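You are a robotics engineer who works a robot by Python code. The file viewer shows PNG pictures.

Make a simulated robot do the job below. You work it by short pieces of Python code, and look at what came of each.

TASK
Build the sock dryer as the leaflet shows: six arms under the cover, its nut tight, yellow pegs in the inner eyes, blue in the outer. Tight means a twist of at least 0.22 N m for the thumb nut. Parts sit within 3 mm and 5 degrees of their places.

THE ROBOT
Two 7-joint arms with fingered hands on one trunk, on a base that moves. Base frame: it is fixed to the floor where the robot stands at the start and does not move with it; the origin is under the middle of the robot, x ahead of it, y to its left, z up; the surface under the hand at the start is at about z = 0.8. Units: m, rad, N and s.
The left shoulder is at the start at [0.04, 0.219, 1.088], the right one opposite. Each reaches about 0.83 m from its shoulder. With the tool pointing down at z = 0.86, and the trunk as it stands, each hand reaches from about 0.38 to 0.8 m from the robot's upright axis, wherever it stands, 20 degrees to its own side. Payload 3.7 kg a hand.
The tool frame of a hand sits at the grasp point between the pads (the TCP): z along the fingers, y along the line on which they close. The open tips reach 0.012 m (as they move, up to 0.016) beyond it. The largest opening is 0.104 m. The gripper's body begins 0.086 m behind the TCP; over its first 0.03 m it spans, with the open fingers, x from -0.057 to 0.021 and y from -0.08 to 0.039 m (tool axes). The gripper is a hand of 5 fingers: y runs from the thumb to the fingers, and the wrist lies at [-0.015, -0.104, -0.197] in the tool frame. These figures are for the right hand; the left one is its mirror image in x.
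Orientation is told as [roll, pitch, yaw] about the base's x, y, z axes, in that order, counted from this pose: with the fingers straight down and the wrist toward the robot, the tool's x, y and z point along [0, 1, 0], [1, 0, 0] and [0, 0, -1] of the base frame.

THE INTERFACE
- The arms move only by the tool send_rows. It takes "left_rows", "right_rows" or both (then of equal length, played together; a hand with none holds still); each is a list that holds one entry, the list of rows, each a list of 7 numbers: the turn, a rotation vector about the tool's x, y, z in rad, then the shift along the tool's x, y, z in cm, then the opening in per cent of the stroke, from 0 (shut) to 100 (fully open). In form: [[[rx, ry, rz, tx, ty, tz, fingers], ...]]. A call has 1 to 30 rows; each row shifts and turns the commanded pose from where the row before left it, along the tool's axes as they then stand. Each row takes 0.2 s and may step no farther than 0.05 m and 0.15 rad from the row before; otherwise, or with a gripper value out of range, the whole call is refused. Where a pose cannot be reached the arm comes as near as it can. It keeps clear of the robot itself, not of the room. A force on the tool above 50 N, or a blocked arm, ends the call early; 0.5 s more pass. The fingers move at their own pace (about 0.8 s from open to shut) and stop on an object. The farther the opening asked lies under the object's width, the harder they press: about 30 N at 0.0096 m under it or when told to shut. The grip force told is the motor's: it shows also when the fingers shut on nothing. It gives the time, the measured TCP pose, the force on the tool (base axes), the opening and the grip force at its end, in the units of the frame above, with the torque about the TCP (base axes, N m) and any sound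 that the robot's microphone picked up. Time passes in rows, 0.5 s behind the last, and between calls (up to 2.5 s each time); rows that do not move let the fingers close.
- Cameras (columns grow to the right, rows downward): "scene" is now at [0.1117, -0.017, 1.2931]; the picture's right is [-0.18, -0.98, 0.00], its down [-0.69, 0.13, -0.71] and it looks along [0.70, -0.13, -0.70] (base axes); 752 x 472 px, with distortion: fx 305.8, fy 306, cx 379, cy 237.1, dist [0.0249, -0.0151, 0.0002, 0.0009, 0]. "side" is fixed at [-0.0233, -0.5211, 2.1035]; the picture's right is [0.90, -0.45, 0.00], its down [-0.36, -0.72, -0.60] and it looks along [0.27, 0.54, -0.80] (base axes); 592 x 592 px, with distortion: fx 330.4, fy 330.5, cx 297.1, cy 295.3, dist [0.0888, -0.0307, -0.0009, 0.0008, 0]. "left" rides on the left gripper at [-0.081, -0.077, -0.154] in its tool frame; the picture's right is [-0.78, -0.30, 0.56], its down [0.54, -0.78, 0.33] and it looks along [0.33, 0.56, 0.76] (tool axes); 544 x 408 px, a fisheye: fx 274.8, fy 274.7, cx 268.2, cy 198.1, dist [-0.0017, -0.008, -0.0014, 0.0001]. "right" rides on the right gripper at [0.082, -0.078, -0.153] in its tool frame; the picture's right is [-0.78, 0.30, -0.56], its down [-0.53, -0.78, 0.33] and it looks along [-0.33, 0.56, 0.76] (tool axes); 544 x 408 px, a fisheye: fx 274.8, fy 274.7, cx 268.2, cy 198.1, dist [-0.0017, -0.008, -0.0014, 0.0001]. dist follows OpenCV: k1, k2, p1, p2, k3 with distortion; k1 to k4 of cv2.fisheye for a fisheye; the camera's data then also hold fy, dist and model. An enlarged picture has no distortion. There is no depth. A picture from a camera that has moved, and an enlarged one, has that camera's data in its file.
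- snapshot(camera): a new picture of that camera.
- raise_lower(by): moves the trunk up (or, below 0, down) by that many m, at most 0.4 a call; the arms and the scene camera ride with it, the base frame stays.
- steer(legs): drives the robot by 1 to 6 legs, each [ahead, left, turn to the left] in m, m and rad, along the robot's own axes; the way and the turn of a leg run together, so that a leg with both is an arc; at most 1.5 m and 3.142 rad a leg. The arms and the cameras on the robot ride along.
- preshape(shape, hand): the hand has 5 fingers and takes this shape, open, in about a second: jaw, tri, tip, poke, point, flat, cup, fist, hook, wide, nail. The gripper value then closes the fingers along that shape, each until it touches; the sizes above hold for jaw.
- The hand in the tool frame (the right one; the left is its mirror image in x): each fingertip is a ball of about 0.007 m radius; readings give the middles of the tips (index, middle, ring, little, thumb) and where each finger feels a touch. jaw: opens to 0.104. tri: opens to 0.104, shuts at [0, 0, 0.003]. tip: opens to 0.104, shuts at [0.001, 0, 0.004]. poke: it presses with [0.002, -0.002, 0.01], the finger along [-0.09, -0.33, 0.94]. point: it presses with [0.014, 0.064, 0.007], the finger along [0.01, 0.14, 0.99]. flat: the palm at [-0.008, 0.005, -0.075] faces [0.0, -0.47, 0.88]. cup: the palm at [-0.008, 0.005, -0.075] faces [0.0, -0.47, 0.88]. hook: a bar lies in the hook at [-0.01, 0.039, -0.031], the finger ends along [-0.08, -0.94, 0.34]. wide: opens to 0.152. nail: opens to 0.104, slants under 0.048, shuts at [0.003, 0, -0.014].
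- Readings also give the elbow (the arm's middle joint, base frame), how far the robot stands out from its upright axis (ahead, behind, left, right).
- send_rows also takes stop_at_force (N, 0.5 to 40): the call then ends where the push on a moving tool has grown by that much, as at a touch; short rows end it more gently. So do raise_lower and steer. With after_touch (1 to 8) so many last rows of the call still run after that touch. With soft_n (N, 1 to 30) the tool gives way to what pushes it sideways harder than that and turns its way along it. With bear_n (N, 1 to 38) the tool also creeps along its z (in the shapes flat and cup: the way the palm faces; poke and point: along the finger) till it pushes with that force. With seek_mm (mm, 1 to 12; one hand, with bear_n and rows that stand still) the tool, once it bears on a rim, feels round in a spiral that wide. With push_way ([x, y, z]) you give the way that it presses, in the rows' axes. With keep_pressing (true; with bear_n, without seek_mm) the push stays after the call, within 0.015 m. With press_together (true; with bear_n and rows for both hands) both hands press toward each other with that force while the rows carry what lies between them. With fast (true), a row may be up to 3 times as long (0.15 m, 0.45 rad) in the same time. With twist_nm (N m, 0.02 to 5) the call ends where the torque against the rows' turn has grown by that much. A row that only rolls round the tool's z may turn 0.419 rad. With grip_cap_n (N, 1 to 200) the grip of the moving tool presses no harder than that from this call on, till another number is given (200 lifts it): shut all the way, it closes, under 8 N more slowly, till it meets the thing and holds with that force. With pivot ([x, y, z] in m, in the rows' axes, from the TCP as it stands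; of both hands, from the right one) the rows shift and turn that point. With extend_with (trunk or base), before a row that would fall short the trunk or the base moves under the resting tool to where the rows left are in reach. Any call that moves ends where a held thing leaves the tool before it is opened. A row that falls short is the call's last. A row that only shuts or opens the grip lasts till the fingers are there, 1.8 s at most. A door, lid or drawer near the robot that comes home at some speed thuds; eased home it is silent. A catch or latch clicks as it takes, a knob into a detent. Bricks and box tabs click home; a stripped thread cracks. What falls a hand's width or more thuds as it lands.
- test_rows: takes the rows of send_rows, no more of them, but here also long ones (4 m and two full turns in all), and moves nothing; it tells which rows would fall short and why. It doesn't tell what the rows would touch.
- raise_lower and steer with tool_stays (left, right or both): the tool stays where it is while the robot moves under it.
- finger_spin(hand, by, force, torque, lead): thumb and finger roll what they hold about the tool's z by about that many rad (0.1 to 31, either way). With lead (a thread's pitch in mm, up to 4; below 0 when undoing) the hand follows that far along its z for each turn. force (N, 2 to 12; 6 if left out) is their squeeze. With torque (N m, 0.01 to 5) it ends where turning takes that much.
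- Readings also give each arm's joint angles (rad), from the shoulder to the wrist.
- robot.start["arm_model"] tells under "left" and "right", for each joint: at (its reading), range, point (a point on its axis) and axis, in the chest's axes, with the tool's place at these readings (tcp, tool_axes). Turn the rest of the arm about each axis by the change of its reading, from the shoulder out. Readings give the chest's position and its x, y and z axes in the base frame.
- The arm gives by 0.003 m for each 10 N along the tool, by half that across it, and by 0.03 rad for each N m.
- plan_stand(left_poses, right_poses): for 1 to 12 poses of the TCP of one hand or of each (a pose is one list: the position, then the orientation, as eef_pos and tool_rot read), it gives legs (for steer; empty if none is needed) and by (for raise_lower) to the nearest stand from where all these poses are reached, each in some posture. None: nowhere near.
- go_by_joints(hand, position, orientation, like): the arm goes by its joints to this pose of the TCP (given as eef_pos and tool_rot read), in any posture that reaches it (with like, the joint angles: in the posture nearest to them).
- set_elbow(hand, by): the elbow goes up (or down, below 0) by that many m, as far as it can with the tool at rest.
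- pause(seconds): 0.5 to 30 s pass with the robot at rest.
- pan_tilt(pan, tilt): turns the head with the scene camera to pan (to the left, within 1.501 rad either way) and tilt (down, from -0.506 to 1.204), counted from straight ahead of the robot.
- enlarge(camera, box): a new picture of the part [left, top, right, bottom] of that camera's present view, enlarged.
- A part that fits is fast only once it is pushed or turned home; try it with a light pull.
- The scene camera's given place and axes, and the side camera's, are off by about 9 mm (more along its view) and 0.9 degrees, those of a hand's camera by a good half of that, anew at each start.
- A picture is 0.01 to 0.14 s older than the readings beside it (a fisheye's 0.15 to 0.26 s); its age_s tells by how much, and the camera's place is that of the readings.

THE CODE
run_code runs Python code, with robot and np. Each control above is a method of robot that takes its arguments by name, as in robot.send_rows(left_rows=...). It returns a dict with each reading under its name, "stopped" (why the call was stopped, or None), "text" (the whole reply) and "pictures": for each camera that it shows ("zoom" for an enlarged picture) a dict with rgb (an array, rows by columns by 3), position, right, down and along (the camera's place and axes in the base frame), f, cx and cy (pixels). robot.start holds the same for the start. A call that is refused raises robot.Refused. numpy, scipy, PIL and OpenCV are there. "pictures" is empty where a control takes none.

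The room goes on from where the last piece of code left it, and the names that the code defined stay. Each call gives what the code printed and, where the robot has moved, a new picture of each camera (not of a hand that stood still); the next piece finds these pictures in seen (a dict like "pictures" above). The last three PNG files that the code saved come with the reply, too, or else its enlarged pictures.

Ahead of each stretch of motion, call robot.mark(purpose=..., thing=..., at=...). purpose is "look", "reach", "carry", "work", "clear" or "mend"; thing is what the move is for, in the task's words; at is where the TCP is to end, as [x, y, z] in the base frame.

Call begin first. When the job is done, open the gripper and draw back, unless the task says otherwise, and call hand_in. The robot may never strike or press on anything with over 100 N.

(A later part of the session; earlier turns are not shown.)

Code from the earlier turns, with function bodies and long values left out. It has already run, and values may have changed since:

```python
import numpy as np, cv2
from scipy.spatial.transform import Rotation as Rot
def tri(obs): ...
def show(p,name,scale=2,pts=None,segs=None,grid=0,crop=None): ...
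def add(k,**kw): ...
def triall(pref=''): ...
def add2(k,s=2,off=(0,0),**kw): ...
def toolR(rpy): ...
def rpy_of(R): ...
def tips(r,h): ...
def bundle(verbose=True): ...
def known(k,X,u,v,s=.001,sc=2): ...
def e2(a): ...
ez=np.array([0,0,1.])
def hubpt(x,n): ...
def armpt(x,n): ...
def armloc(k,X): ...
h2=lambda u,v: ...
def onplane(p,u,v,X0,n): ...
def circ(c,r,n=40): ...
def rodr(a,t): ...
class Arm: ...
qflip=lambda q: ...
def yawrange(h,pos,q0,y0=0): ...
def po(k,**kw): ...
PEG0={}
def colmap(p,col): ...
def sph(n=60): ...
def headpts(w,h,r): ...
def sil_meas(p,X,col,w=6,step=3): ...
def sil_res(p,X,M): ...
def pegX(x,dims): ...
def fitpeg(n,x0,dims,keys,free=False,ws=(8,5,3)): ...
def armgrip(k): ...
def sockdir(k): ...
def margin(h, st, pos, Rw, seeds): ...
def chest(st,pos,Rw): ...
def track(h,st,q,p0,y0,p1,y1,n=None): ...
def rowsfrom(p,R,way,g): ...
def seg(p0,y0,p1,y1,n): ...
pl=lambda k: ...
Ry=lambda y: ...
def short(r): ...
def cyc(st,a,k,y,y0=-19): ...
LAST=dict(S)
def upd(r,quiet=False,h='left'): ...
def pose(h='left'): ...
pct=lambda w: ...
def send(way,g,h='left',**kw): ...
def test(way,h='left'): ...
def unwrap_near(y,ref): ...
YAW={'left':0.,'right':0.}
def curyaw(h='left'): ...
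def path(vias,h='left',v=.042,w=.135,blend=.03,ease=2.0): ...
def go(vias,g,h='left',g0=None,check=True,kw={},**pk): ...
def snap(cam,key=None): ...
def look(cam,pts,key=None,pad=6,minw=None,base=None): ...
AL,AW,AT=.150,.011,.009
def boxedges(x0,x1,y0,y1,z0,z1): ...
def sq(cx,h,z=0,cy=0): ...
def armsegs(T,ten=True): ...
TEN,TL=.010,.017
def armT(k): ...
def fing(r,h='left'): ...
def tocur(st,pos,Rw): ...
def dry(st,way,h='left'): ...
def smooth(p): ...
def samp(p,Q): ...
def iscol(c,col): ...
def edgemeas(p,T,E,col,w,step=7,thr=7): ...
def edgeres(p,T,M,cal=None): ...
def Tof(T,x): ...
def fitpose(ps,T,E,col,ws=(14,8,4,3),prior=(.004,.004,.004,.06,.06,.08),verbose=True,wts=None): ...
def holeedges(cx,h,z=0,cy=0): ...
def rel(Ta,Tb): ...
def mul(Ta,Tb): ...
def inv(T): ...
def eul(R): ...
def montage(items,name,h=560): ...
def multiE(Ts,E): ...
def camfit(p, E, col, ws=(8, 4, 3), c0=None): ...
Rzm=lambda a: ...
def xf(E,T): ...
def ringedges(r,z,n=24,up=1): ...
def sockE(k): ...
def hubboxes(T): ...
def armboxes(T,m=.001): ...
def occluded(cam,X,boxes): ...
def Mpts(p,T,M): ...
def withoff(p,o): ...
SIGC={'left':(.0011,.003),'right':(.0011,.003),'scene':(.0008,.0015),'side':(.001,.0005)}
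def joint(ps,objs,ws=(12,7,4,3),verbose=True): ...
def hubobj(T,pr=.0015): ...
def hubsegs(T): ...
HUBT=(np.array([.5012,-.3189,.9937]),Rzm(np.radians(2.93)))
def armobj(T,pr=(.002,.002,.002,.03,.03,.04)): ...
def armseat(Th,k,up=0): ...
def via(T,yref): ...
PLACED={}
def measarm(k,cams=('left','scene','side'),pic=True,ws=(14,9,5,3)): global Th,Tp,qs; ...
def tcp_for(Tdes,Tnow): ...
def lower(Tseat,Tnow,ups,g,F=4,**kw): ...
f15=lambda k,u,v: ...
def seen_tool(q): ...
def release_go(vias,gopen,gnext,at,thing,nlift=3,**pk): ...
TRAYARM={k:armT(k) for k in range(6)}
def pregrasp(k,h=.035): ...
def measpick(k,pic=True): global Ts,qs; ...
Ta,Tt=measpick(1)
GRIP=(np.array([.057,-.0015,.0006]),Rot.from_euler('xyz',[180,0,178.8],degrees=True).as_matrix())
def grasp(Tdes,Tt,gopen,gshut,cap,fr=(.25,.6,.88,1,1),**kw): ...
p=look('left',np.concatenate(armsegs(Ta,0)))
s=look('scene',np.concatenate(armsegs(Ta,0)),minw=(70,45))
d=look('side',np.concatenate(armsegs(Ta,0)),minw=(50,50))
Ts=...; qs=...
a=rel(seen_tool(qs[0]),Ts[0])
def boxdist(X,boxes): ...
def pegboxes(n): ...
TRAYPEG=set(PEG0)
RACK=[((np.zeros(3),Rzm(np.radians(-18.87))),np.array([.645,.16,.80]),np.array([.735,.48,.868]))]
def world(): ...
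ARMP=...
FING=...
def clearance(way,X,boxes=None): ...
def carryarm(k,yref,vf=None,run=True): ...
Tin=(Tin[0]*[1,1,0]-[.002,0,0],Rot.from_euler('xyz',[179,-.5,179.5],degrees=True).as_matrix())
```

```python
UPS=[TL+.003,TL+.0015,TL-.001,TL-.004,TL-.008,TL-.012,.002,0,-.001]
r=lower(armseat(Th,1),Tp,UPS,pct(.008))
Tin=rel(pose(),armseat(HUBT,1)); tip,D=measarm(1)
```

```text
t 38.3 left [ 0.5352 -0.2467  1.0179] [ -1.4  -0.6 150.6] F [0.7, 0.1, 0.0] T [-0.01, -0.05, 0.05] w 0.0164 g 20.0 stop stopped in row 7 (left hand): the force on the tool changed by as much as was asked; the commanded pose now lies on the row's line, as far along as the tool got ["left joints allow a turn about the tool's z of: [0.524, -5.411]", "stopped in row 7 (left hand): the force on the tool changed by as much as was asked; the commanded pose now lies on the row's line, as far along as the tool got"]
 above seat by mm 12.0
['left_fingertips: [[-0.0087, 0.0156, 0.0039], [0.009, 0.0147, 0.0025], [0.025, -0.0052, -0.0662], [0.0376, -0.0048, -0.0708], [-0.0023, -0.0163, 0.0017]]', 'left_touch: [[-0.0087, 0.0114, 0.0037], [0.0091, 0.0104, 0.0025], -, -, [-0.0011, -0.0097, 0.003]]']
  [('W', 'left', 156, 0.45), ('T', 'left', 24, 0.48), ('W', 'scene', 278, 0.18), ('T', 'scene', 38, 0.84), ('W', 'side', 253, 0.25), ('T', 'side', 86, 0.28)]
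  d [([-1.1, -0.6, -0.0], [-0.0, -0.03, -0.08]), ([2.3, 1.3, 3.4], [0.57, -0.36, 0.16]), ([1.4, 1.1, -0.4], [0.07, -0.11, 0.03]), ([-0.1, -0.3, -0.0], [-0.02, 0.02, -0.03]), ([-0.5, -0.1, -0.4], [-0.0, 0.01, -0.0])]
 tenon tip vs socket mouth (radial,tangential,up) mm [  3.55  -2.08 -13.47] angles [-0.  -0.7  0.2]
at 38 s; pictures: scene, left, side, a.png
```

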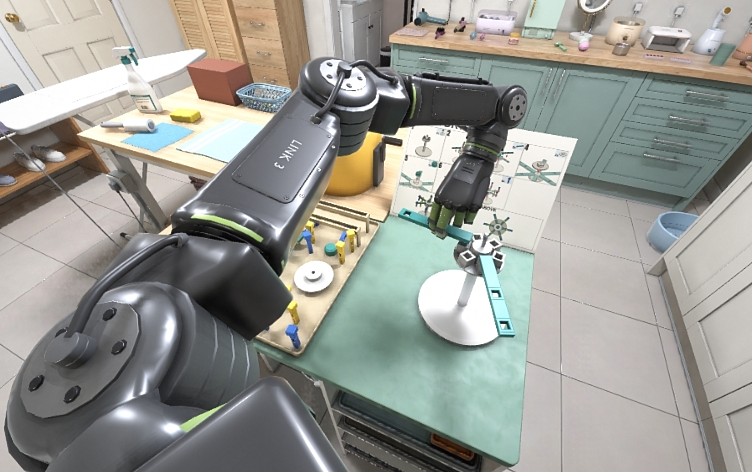

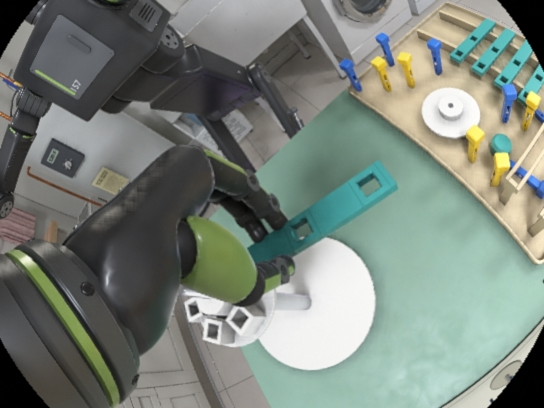

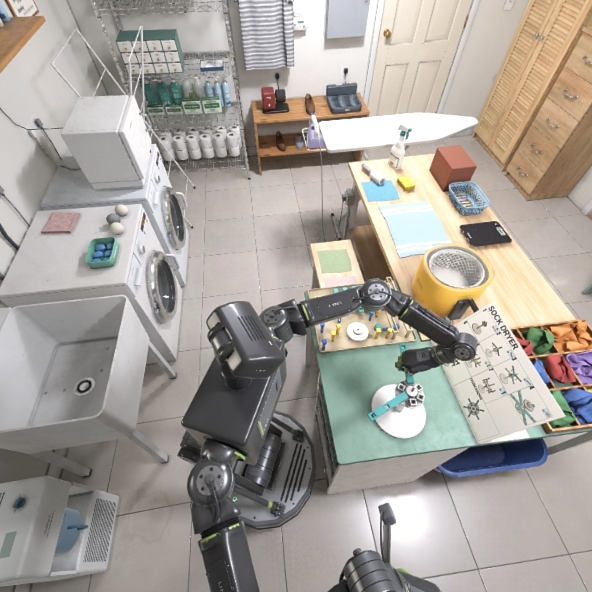

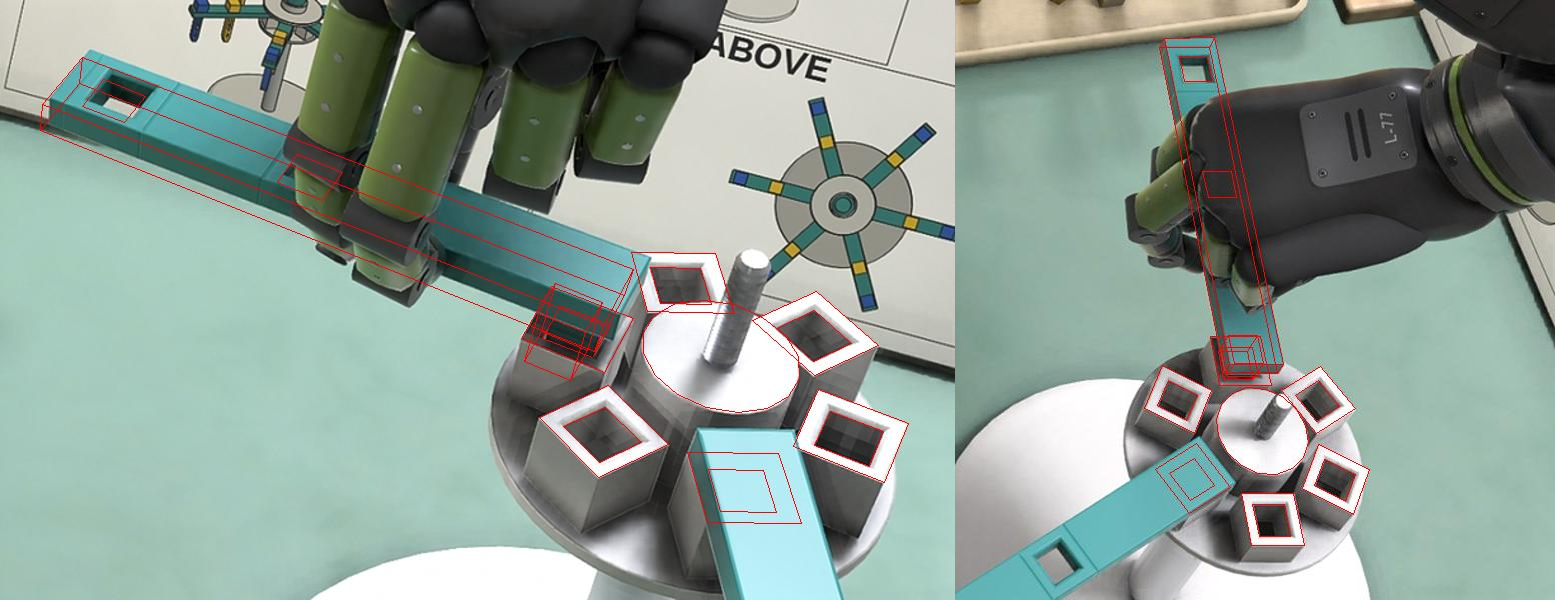

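```python
HUBT=(np.array([.5003,-.3193,.9937]),Rzm(np.radians(2.87)))
Tin=rel(pose(),armseat(HUBT,1,.012)); tip,D=measarm(1)
```

```text
[('W', 'left', 157, 0.43), ('T', 'left', 160, 0.54), ('W', 'scene', 282, 0.18), ('T', 'scene', 183, 0.22), ('W', 'side', 248, 0.21), ('T', 'side', 81, 0.22)]
  d [([-0.5, -0.3, 0.1], [0.0, -0.02, -0.04]), ([-1.4, 0.1, 0.2], [-0.73, -0.3, -0.22]), ([1.6, 1.5, 0.5], [0.09, -0.12, 0.04]), ([0.1, -0.5, -0.2], [-0.02, 0.03, -0.05]), ([-0.7, -0.2, -0.5], [-0.0, 0.01, 0.0])]
 tenon tip vs socket mouth (radial,tangential,up) mm [-0.28  0.72 -4.98] angles [-0.6  0.5 -0.2]
at 38 s; pictures: a.png
```

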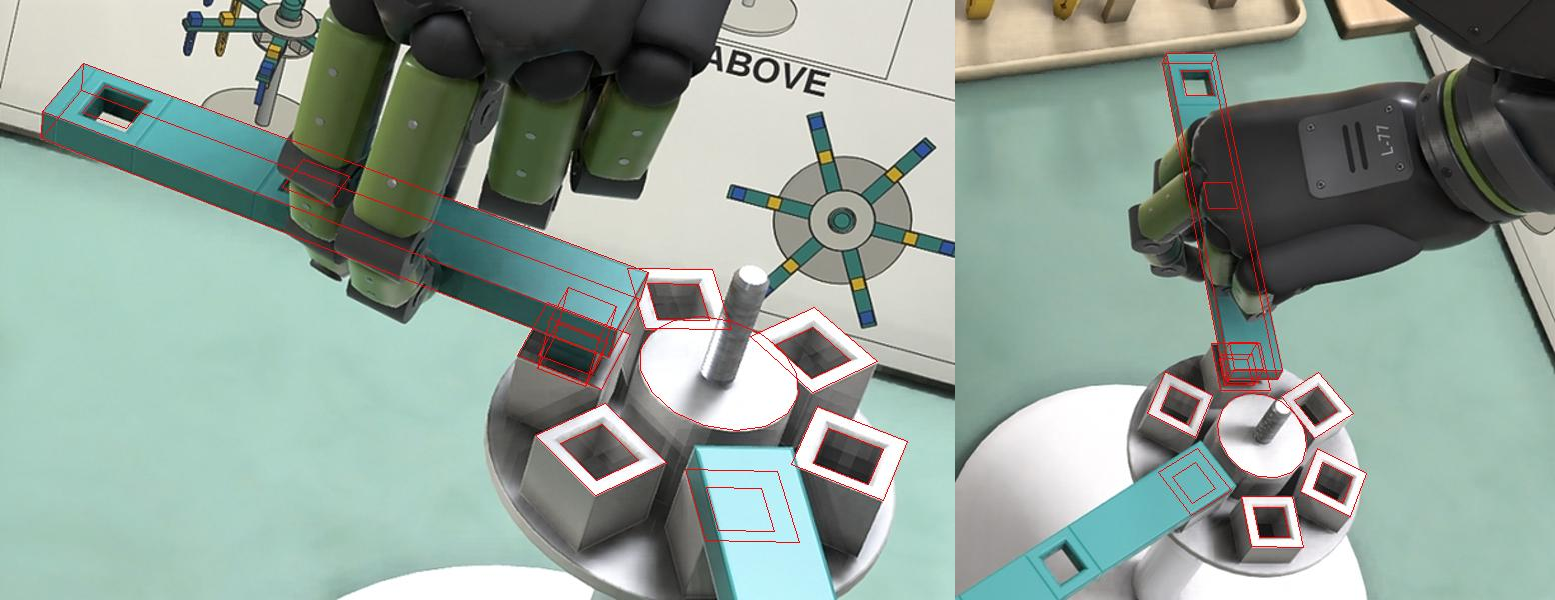

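```python
def down(d,g,F=6,n=3,**kw):
    p0,R_=pose(); r=send([(p0-ez*d*(i+1)/n,R_) for i in range(n)],g,stop_at_force=F,**kw); print(' sank mm',round((p0[2]-pose()[0][2])*1000,1)); fing(r); return r
Tin=rel(pose(),Tp)
r=down(.013,pct(.008)); tip,D=measarm(1,pic=False)
```

```text
t 39.4 left [ 0.5354 -0.247   1.0057] [ -1.4  -0.6 150.9] F [2.1, 1.8, 1.7] T [0.01, 0.02, 0.07] w 0.0166 g 20.6 stop None ["left joints allow a turn about the tool's z of: [0.524, -5.411]"]
 sank mm 12.2
['left_fingertips: [[-0.0087, 0.0156, 0.0039], [0.009, 0.0147, 0.0025], [0.025, -0.0052, -0.0662], [0.0376, -0.0048, -0.0708], [-0.0023, -0.0163, 0.0017]]', 'left_touch: [[-0.0094, 0.0107, 0.0032], [0.0091, 0.0097, 0.0031], -, -, [-0.0016, -0.0115, 0.002]]']
  [('W', 'left', 154, 0.42), ('T', 'left', 149, 0.45), ('W', 'scene', 282, 0.2), ('T', 'scene', 176, 0.18), ('W', 'side', 239, 0.23), ('T', 'side', 85, 0.13)]
  d [([-0.5, -0.3, 0.1], [-0.01, -0.01, -0.01]), ([0.3, 0.7, 0.8], [-0.79, 0.75, 0.18]), ([1.3, 1.2, 0.4], [0.09, -0.1, 0.06]), ([-0.0, -0.4, -0.2], [-0.02, 0.03, -0.05]), ([-0.7, -0.2, -0.5], [-0.01, 0.01, -0.0])]
 tenon tip vs socket mouth (radial,tangential,up) mm [ -0.2    0.46 -16.46] angles [-0.3  1.6  0.2]
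at 39 s; pictures: scene, left, side, 199_zoom.png, 201_zoom.png, 203_zoom.png
```

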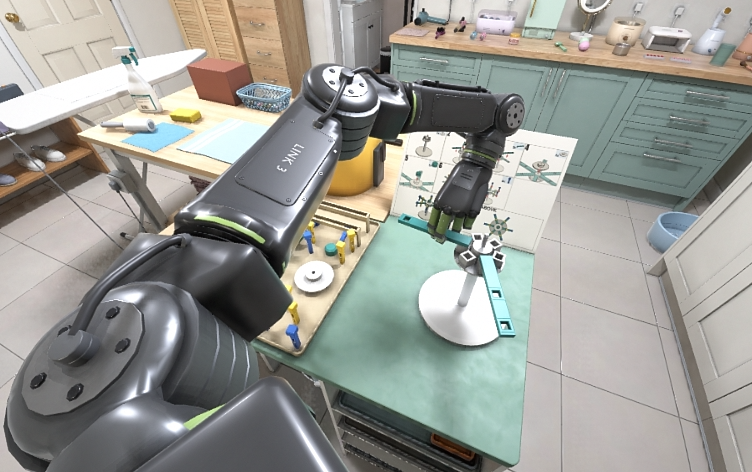

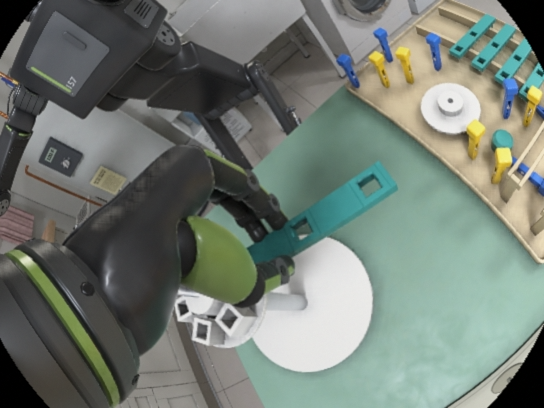

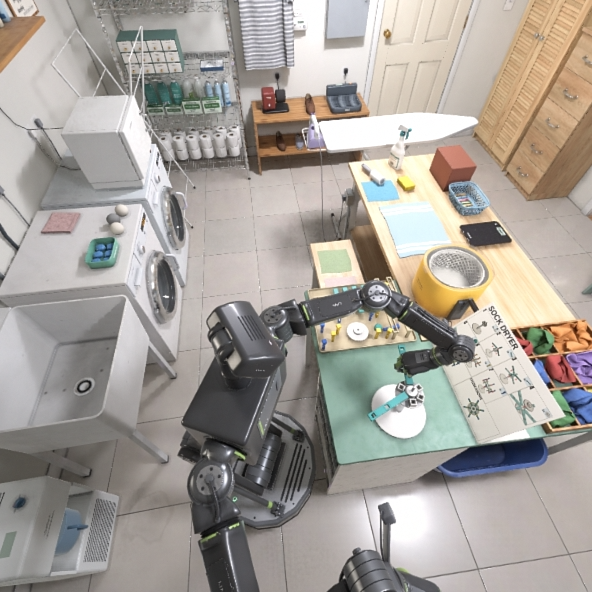

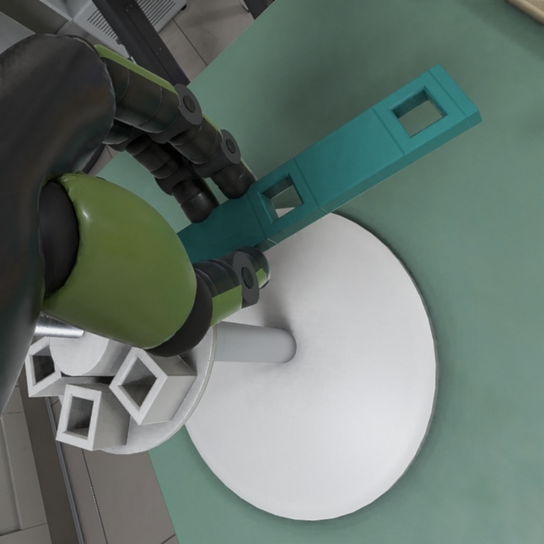

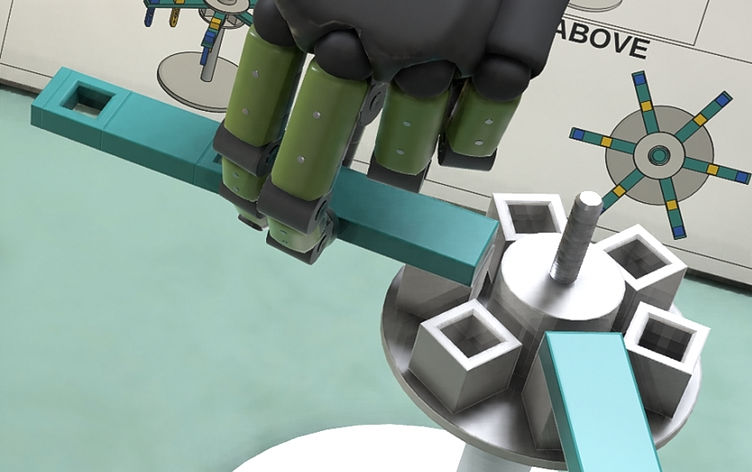

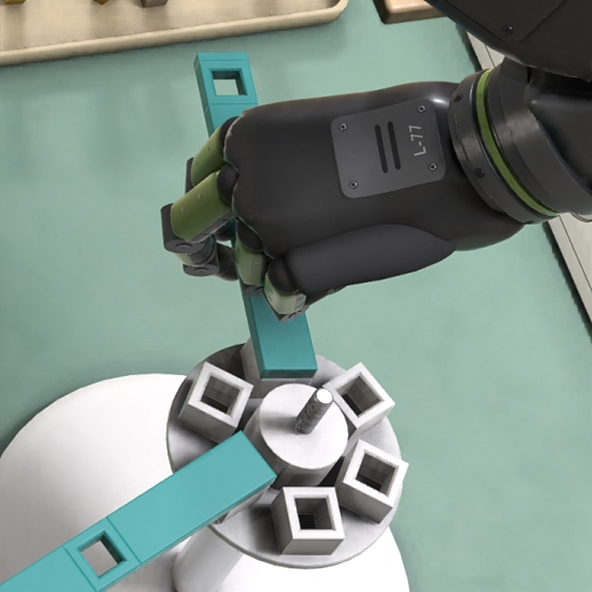

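```python
PLACED[1]=0; HUBT=(np.array([.5000,-.3195,.9937]),Rzm(np.radians(2.87)))
GRIP=(np.array([.057,-.0015,-.0008]),Rot.from_euler('xyz',[180,0,178.8],degrees=True).as_matrix())
def tonext(k):
    p0,_=pose(); y0=curyaw(); pg,eg=pregrasp(k); pg=pg-np.array([.0009,.0019,-.001]); Y=lambda s:y0+(eg[2]-y0)*s
    mid=lambda s,z:np.r_[p0[:2]+(pg[:2]-p0[:2])*s,z]
    vias=[(p0+ez*.05,y0),(mid(.35,1.075),Y(.4)),(pg+ez*.07,eg),(pg,eg)]
    print(clearance(path(vias,v=.046,w=.145),FING))
    return release_go(vias,pct(.032),pct(.027),pg-ez*.035,("arm","arm"),v=.046,w=.145)
r=tonext(2); Ta,Tt=measpick(2)
```

```text
[  7  14  36  44  46  48  50  54  63  73  80  88  97 103 115 130 142 128 116 106  98  94  92  92  98 103 100 100]
t 46.9 left [0.5576 0.2269 0.8679] [ -0.1   0.1 -20.3] F [-0.8, -0.6, 0.1] T [0.02, -0.01, 0.0] w 0.0251 g 0.0 stop None ["left joints allow a turn about the tool's z of: [1.92, -2.094]"]
  [('T', 'left', 215, 0.43), ('T', 'left', 173, 0.17), ('T', 'left', 145, 0.22)]
  d [([-0.2, -0.1, 0.0], [0.0, 0.04, 0.06]), ([0.1, 0.1, -0.0], [0.0, -0.0, 0.06]), ([0.0, 0.1, -0.0], [-0.02, -0.0, 0.08]), ([-0.4, -0.7, 0.3], [-0.03, -0.03, -0.1])]
 tool in arm frame [57.2 -1.  33.1] [179.9   0.1 178.6] seen-read [ 1.2  1.1 -1.2]
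at 47 s; pictures: scene, left, side, a.png
```

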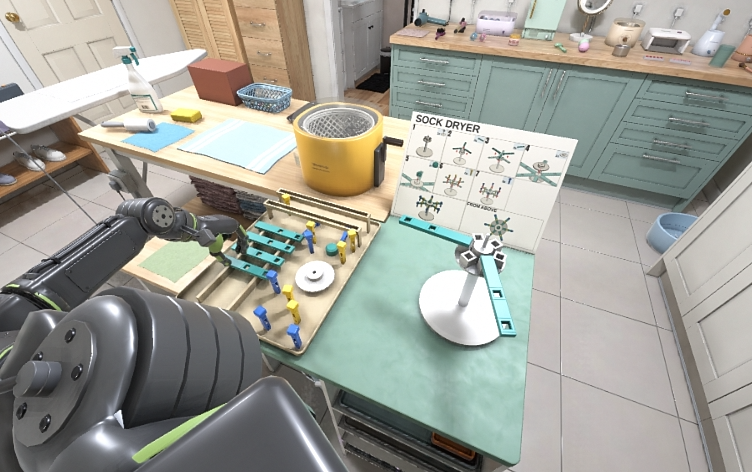

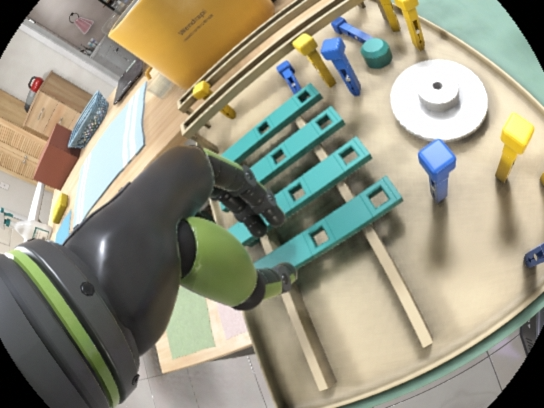

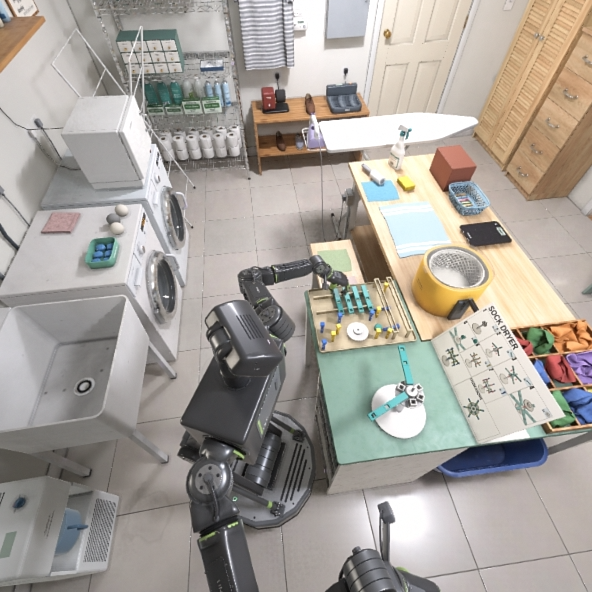

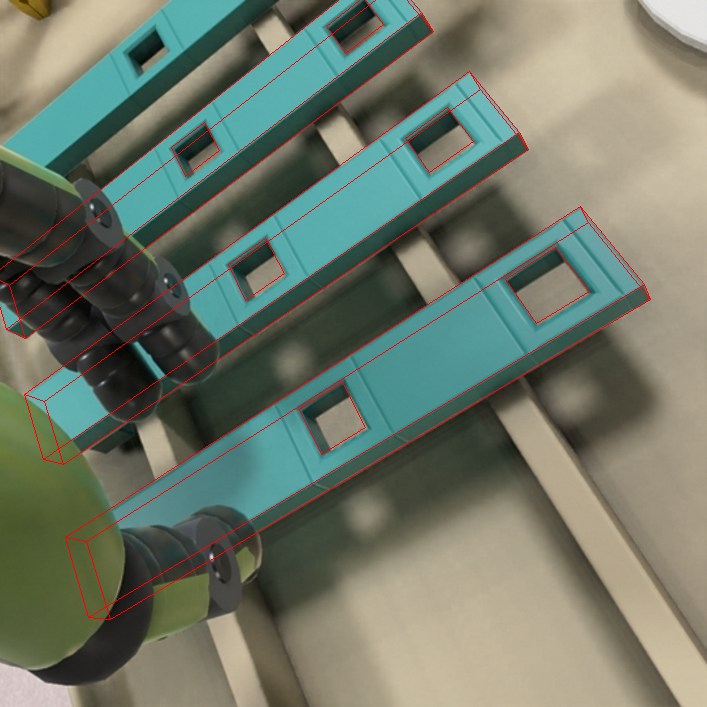

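```python
def pickarm(k):
    global Tin
    w=LAST['left_grip_width']; G=(np.array([.057,-np.clip((w-.022)/2-.001,.0004,.002),-.0008]),GRIP[1])
    r=grasp(mul(Ta,G),Tt,pct(.027),pct(.008),20)
    X=np.concatenate(armsegs(Ta,0)); ps=[look('left',X),look('scene',X,minw=(70,45)),look('side',X,minw=(50,50))]
    del TRAYARM[k]; js=sorted(TRAYARM)[:2]
    Ts,qs,C=joint(ps,[armobj(Ta,(.003,.003,.001,.03,.02,.04))]+[armobj(TRAYARM[j],(.001,.001,.0003,.003,.003,.01)) for j in js],ws=(16,10,5,3),verbose=2)
    a=rel(seen_tool(qs[0]),Ts[0]); print(' in hand',(a[0]*1000).round(1),eul(a[1])); Tin=(a[0]+[-.0008,0,0],a[1])
    montage([(qs[0],{}),(qs[1],{})],'a.png',400)
pickarm(2)
```

```text
t 49.3 left [0.5601 0.2244 0.8366] [  0.   -0.2 -20.2] F [-0.4, -0.7, 3.4] T [-0.03, -0.11, -0.02] w 0.0174 g 20.2 stop None ["left joints allow a turn about the tool's z of: [1.571, -2.269]"]
['left_fingertips: [[-0.009, 0.0158, 0.0035], [0.0092, 0.0152, 0.0034], [0.025, -0.0076, -0.0596], [0.0355, -0.0073, -0.0662], [-0.0004, -0.0158, 0.0029]]', 'left_touch: [[-0.0094, 0.0122, 0.004], [0.0091, 0.0109, 0.0029], -, -, [-0.0001, -0.0113, 0.0033]]']
  [('T', 'left', 211, 0.42), ('T', 'left', 61, 3.79), ('T', 'left', 96, 0.31), ('T', 'scene', 209, 0.28), ('T', 'scene', 107, 0.4), ('T', 'scene', 48, 0.48), ('T', 'side', 93, 0.34), ('T', 'side', 80, 1.12), ('T', 'side', 82, 0.31)]
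  d [([0.6, -0.3, -0.1], [0.66, 0.79, 0.08]), ([0.3, 1.1, 0.2], [-0.12, 0.05, 0.0]), ([-0.2, 0.0, -0.2], [0.04, -0.03, 0.21]), ([0.1, -0.9, -0.8], [-0.11, -0.01, 0.05]), ([-0.0, -0.2, -0.2], [-0.02, 0.03, -0.03]), ([-0.2, -0.1, -0.0], [-0.0, 0.0, -0.0])]
 in hand [58.  -1.9  0.1] [178.6  -0.4 178.6]
at 49 s; pictures: scene, left, side, a.png
```

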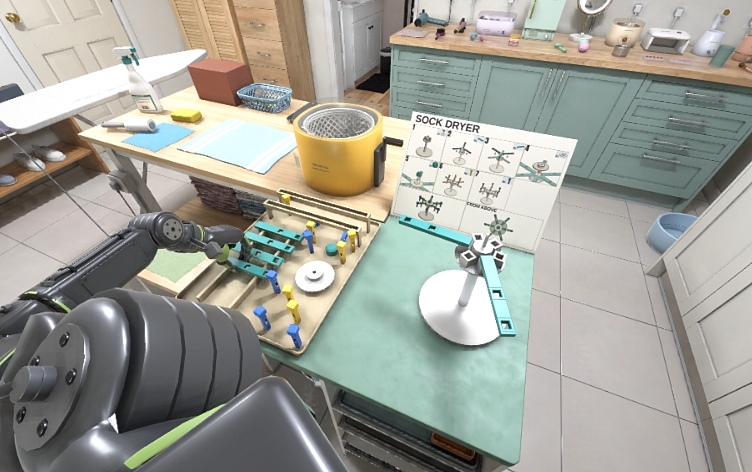

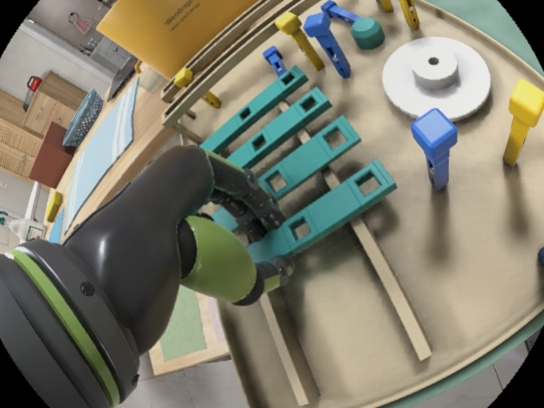

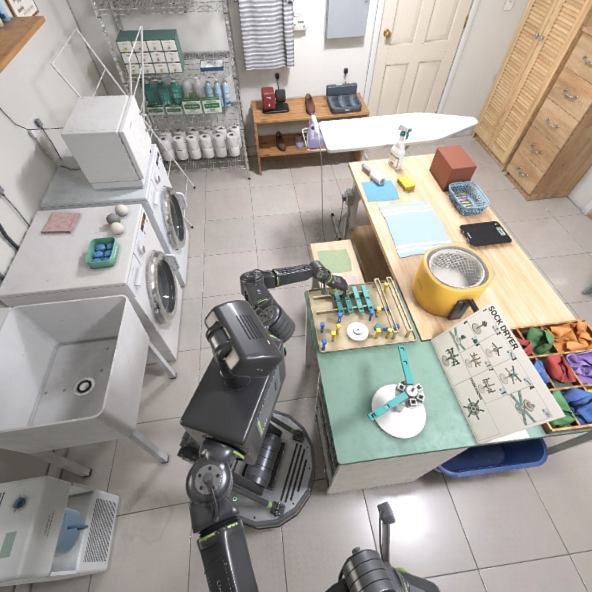

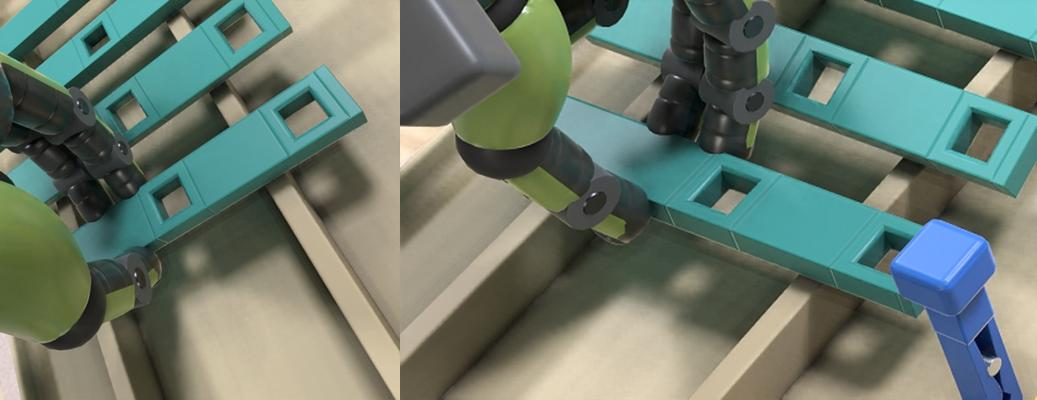

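```python
vf=lambda p0,y0,p1,e1,mid,Y:[(p0+ez*.06,y0),(mid(.05,.97),Y(.1)),(mid(.45,1.075),Y(.55)),(p1+ez*.05,e1),(p1,e1)]
carryarm(5,33,vf)
```

```text
20 [ 10  10  10  49  84 105 113 109  79  65  61  62  61  51  47  39  20  14  13   9] every row is in reach
t 54.2 left [ 0.5465 -0.3862  1.0231] [ 0.1 -1.3 31.5] F [-0.3, 0.8, -0.1] T [0.04, 0.04, 0.02] w 0.0154 g 19.8 stop None ["left joints allow a turn about the tool's z of: [3.316, -0.873]"]
['left_fingertips: [[-0.0092, 0.0144, 0.0041], [0.0094, 0.0146, 0.0035], [0.0255, -0.0055, -0.0646], [0.0372, -0.0038, -0.071], [0.0009, -0.0156, 0.0031]]', 'left_touch: [[-0.009, 0.0109, 0.0034], [0.01, 0.0105, 0.0028], -, -, [0.0001, -0.0107, 0.0038]]']
  [('W', 'left', 86, 0.97), ('T', 'left', 165, 0.28), ('W', 'scene', 224, 0.35), ('T', 'scene', 143, 0.46), ('W', 'side', 145, 0.19), ('T', 'side', 28, 0.57)]
  d [([-0.0, 0.9, 0.2], [-0.02, -0.01, 0.02]), ([1.3, 1.8, 0.2], [1.58, 1.03, -0.86]), ([0.7, -1.9, -0.5], [-0.2, -0.06, -0.02]), ([-0.1, -0.1, -0.0], [0.01, 0.01, -0.01]), ([-0.6, 0.4, -0.2], [0.01, 0.01, 0.0])]
 tenon tip vs socket mouth (radial,tangential,up) mm [-0.28  3.75  2.88] angles [-0.   2.3 -0.8]
at 54 s; pictures: scene, left, side, a.png
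```

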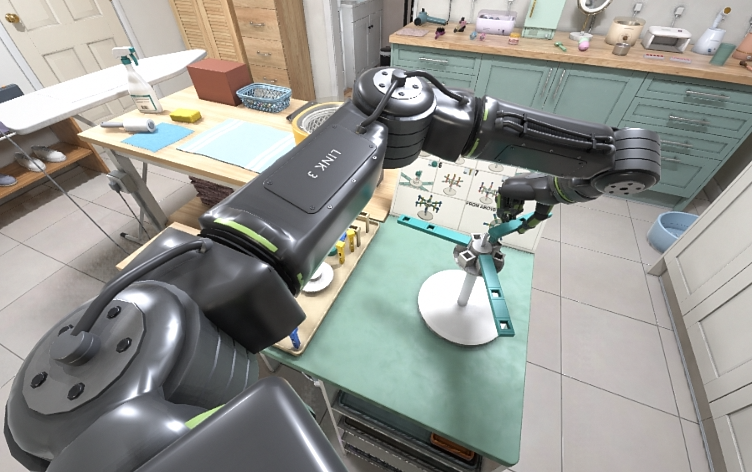

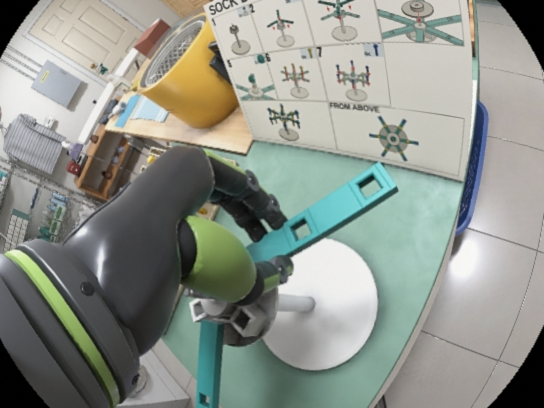

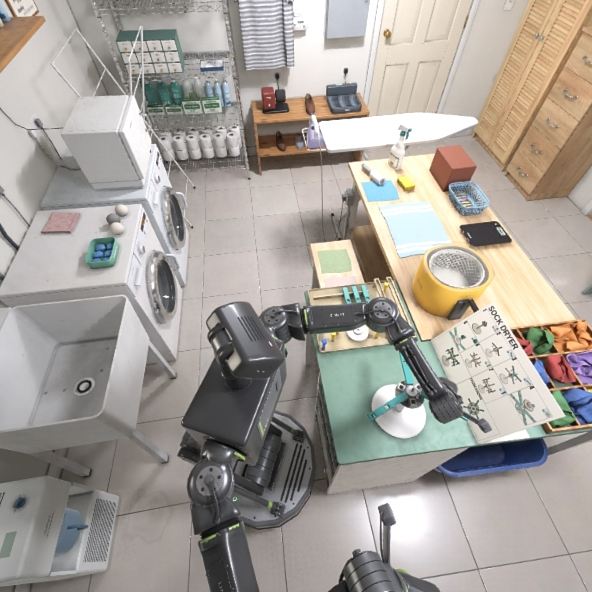

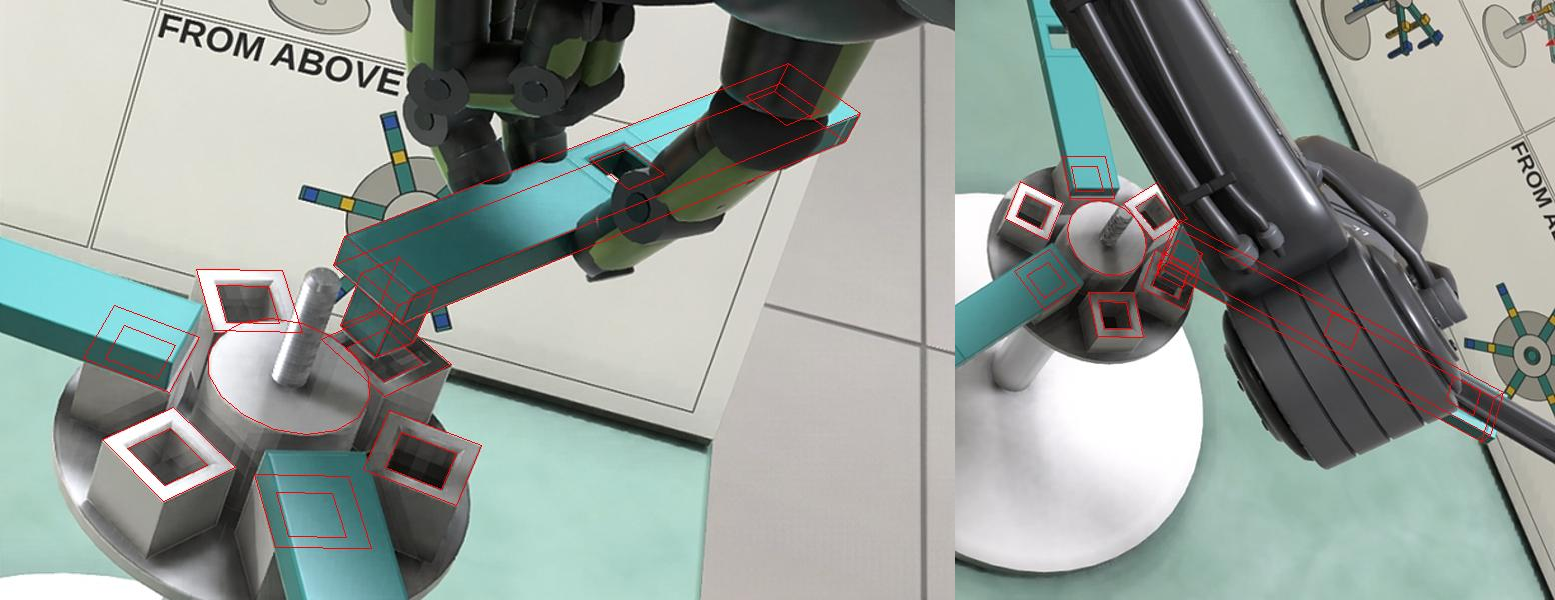

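```python
Tin=rel(pose(),Tp); SIGC['left']=(.0015,.004)
tip,D=measarm(5,ws=(7,5,3,2.5),pic=False)
p=look('scene',[armseat(Th,5)[0]],minw=(50,32)); 
for k_ in('position','right','down','along'): p[k_]=qs[1][k_]
montage([(p,dict(segs=armsegs(Tp)+hubsegs(Th))),(qs[0],dict(segs=armsegs(Tp)+hubsegs(Th)))],'a.png',600)
```

```text
[('W', 'left', 81, 0.73), ('T', 'left', 163, 0.35), ('W', 'scene', 222, 0.3), ('T', 'scene', 144, 0.42), ('W', 'side', 145, 0.2), ('T', 'side', 28, 0.63)]
  d [([0.2, 0.8, 0.1], [-0.02, -0.0, 0.01]), ([0.3, -0.1, -0.1], [0.06, -0.04, -0.03]), ([0.9, -2.2, -0.5], [-0.22, -0.07, 0.03]), ([-0.1, -0.1, -0.0], [0.01, 0.01, -0.02]), ([-0.5, 0.3, -0.2], [0.0, 0.01, 0.0])]
 tenon tip vs socket mouth (radial,tangential,up) mm [-0.22  3.81  2.87] angles [ 0.   2.4 -0.8]
at 54 s; pictures: a.png
```

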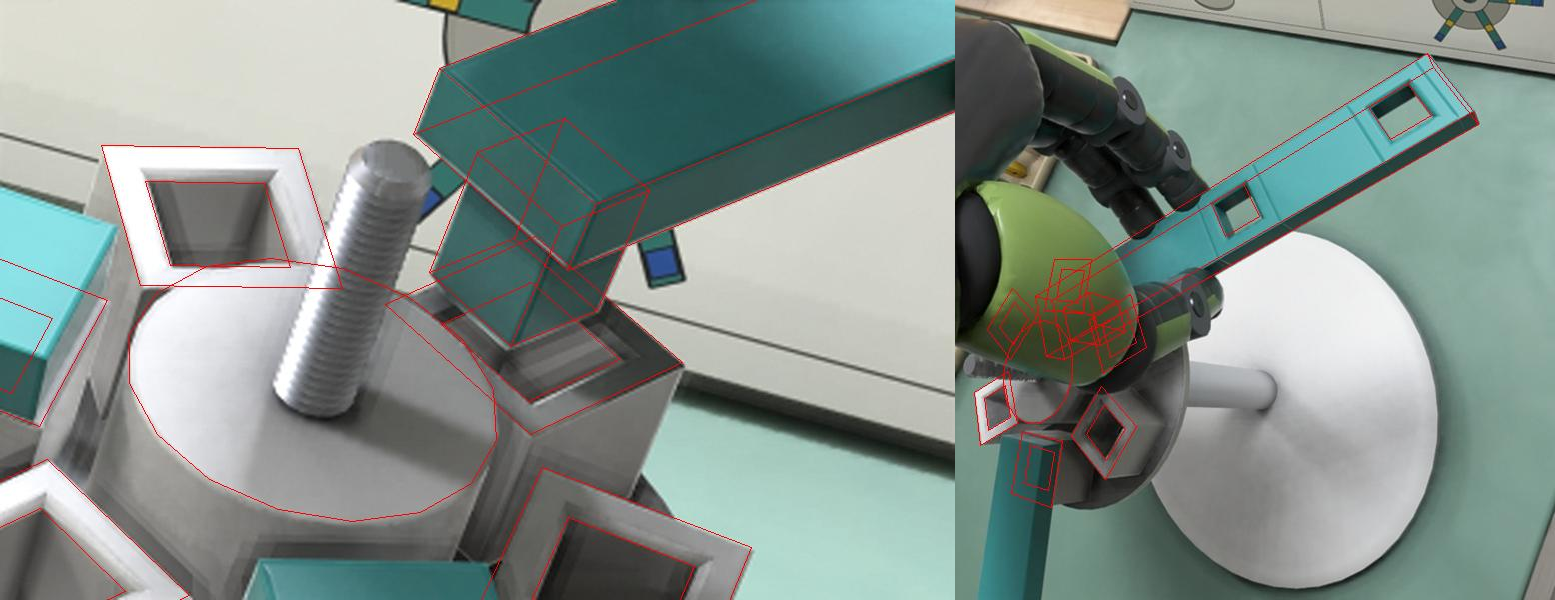

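```python
UPS=[TL+.003,TL+.0025,TL+.001,TL-.001,TL-.004,TL-.008,TL-.012,.002,0,-.001]
def insertarm(k,F=6):
    global Tin
    Tin=rel(pose(),Tp); r=lower(armseat(Th,k),Tp,UPS,pct(.008),F=F); return measarm(k)
tip,D=insertarm(5)
```

```text
t 56.6 left [ 0.5449 -0.3876  1.0042] [-2.5 -1.4 32.5] F [0.2, -0.8, 0.7] T [0.04, 0.02, -0.01] w 0.0155 g 19.8 stop None ["left joints allow a turn about the tool's z of: [3.491, -1.047]"]
 above seat by mm -1.0
['left_fingertips: [[-0.0081, 0.0152, 0.0037], [0.0085, 0.0146, 0.0034], [0.0255, -0.0055, -0.0646], [0.0372, -0.0038, -0.071], [0.0009, -0.0156, 0.0031]]', 'left_touch: [[-0.0087, 0.0108, 0.0039], [0.009, 0.011, 0.0026], -, -, [-0.0005, -0.0111, 0.0031]]']
  [('W', 'left', 85, 0.27), ('T', 'left', 154, 0.21), ('W', 'scene', 232, 0.31), ('T', 'scene', 127, 0.33), ('W', 'side', 114, 0.18), ('T', 'side', 36, 0.36)]
  d [([0.5, 0.7, -0.0], [-0.01, -0.02, 0.07]), ([-0.8, -0.2, 1.4], [1.54, 1.42, -0.29]), ([0.5, -1.9, -0.1], [-0.04, 0.05, -0.24]), ([-0.1, -0.0, -0.0], [-0.02, 0.01, 0.03]), ([-0.3, 0.2, -0.1], [0.0, 0.01, 0.0])]
 tenon tip vs socket mouth (radial,tangential,up) mm [ -0.21  -0.35 -16.99] angles [-0.3  1.8 -0.2]
at 57 s; pictures: scene, left, side, a.png
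```

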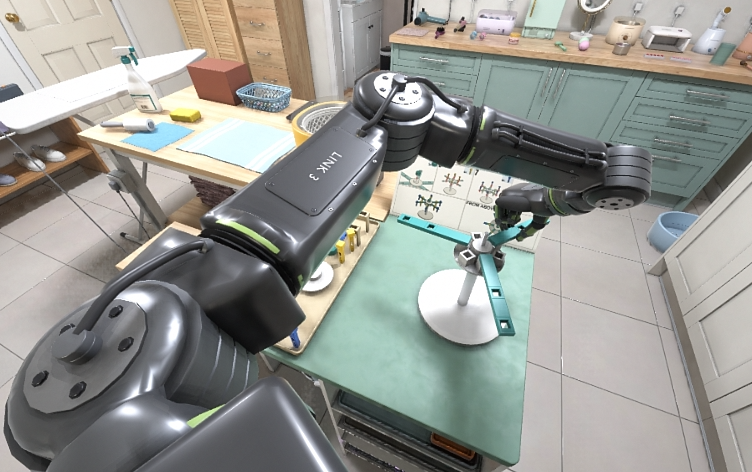

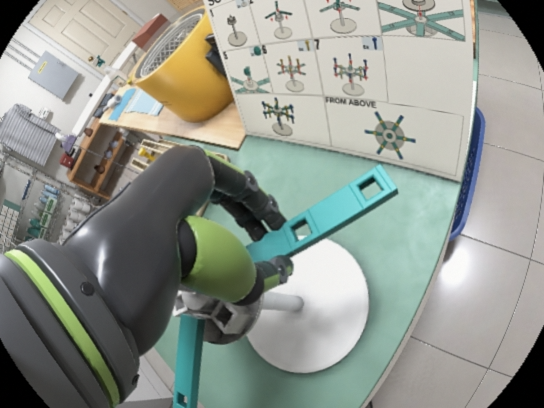

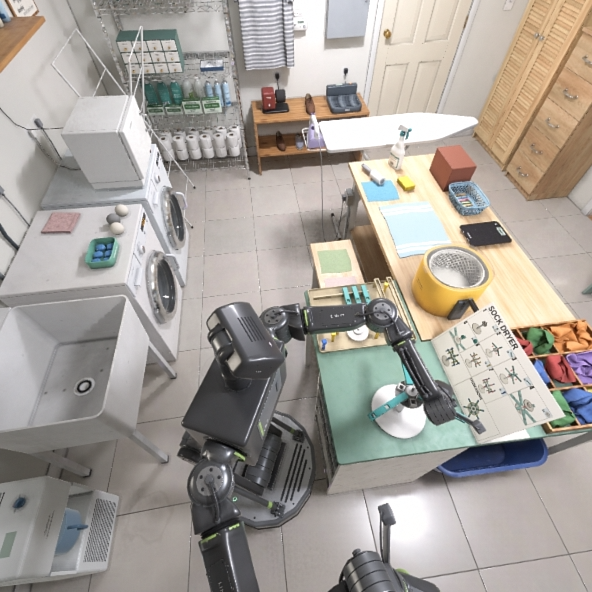

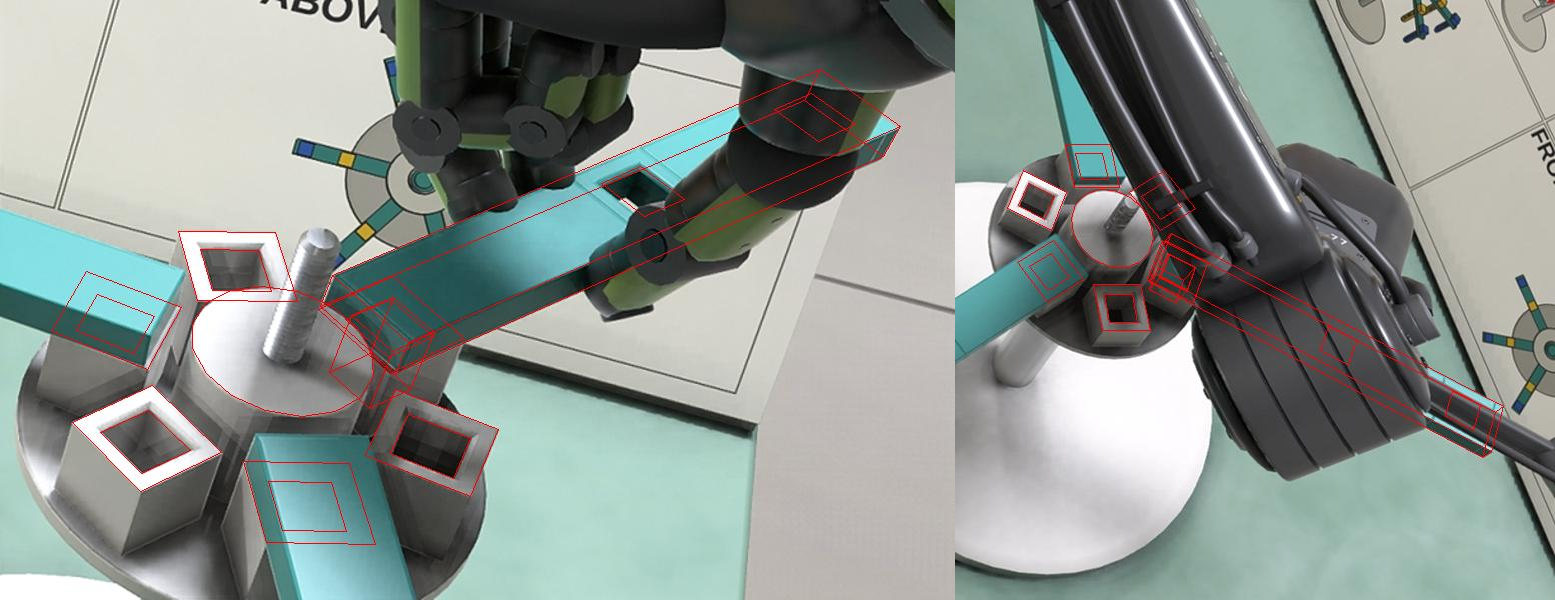

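```python
PLACED[5]=0; HUBT=(np.array([.5004,-.3190,.9937]),Rzm(np.radians(2.9)))
r=tonext(3); Ta,Tt=measpick(3)
```

```text
[  9  13  34  33  39  53  57  51  56  81 117 116 100  88  88  99 110 105 105]
t 62.3 left [0.5989 0.2118 0.8684] [ -0.1  -0.2 -19.8] F [0.5, 0.4, -0.5] T [0.04, 0.0, 0.03] w 0.025 g 0.2 stop None ["left joints allow a turn about the tool's z of: [1.222, -1.92]"]
  [('T', 'left', 217, 0.36), ('T', 'left', 172, 0.17), ('T', 'left', 142, 0.22)]
  d [([0.2, -0.1, 0.1], [-0.01, 0.04, -0.47]), ([0.0, -0.0, 0.0], [-0.02, -0.01, 0.08]), ([0.0, 0.1, -0.0], [-0.01, -0.0, 0.06]), ([-0.6, -0.3, -0.9], [0.0, 0.01, -0.09])]
 tool in arm frame [57.1 -3.4 33.3] [179.8  -0.1 179.5] seen-read [ 1.   2.4 -1.6]
at 62 s; pictures: scene, left, side, a.png
```

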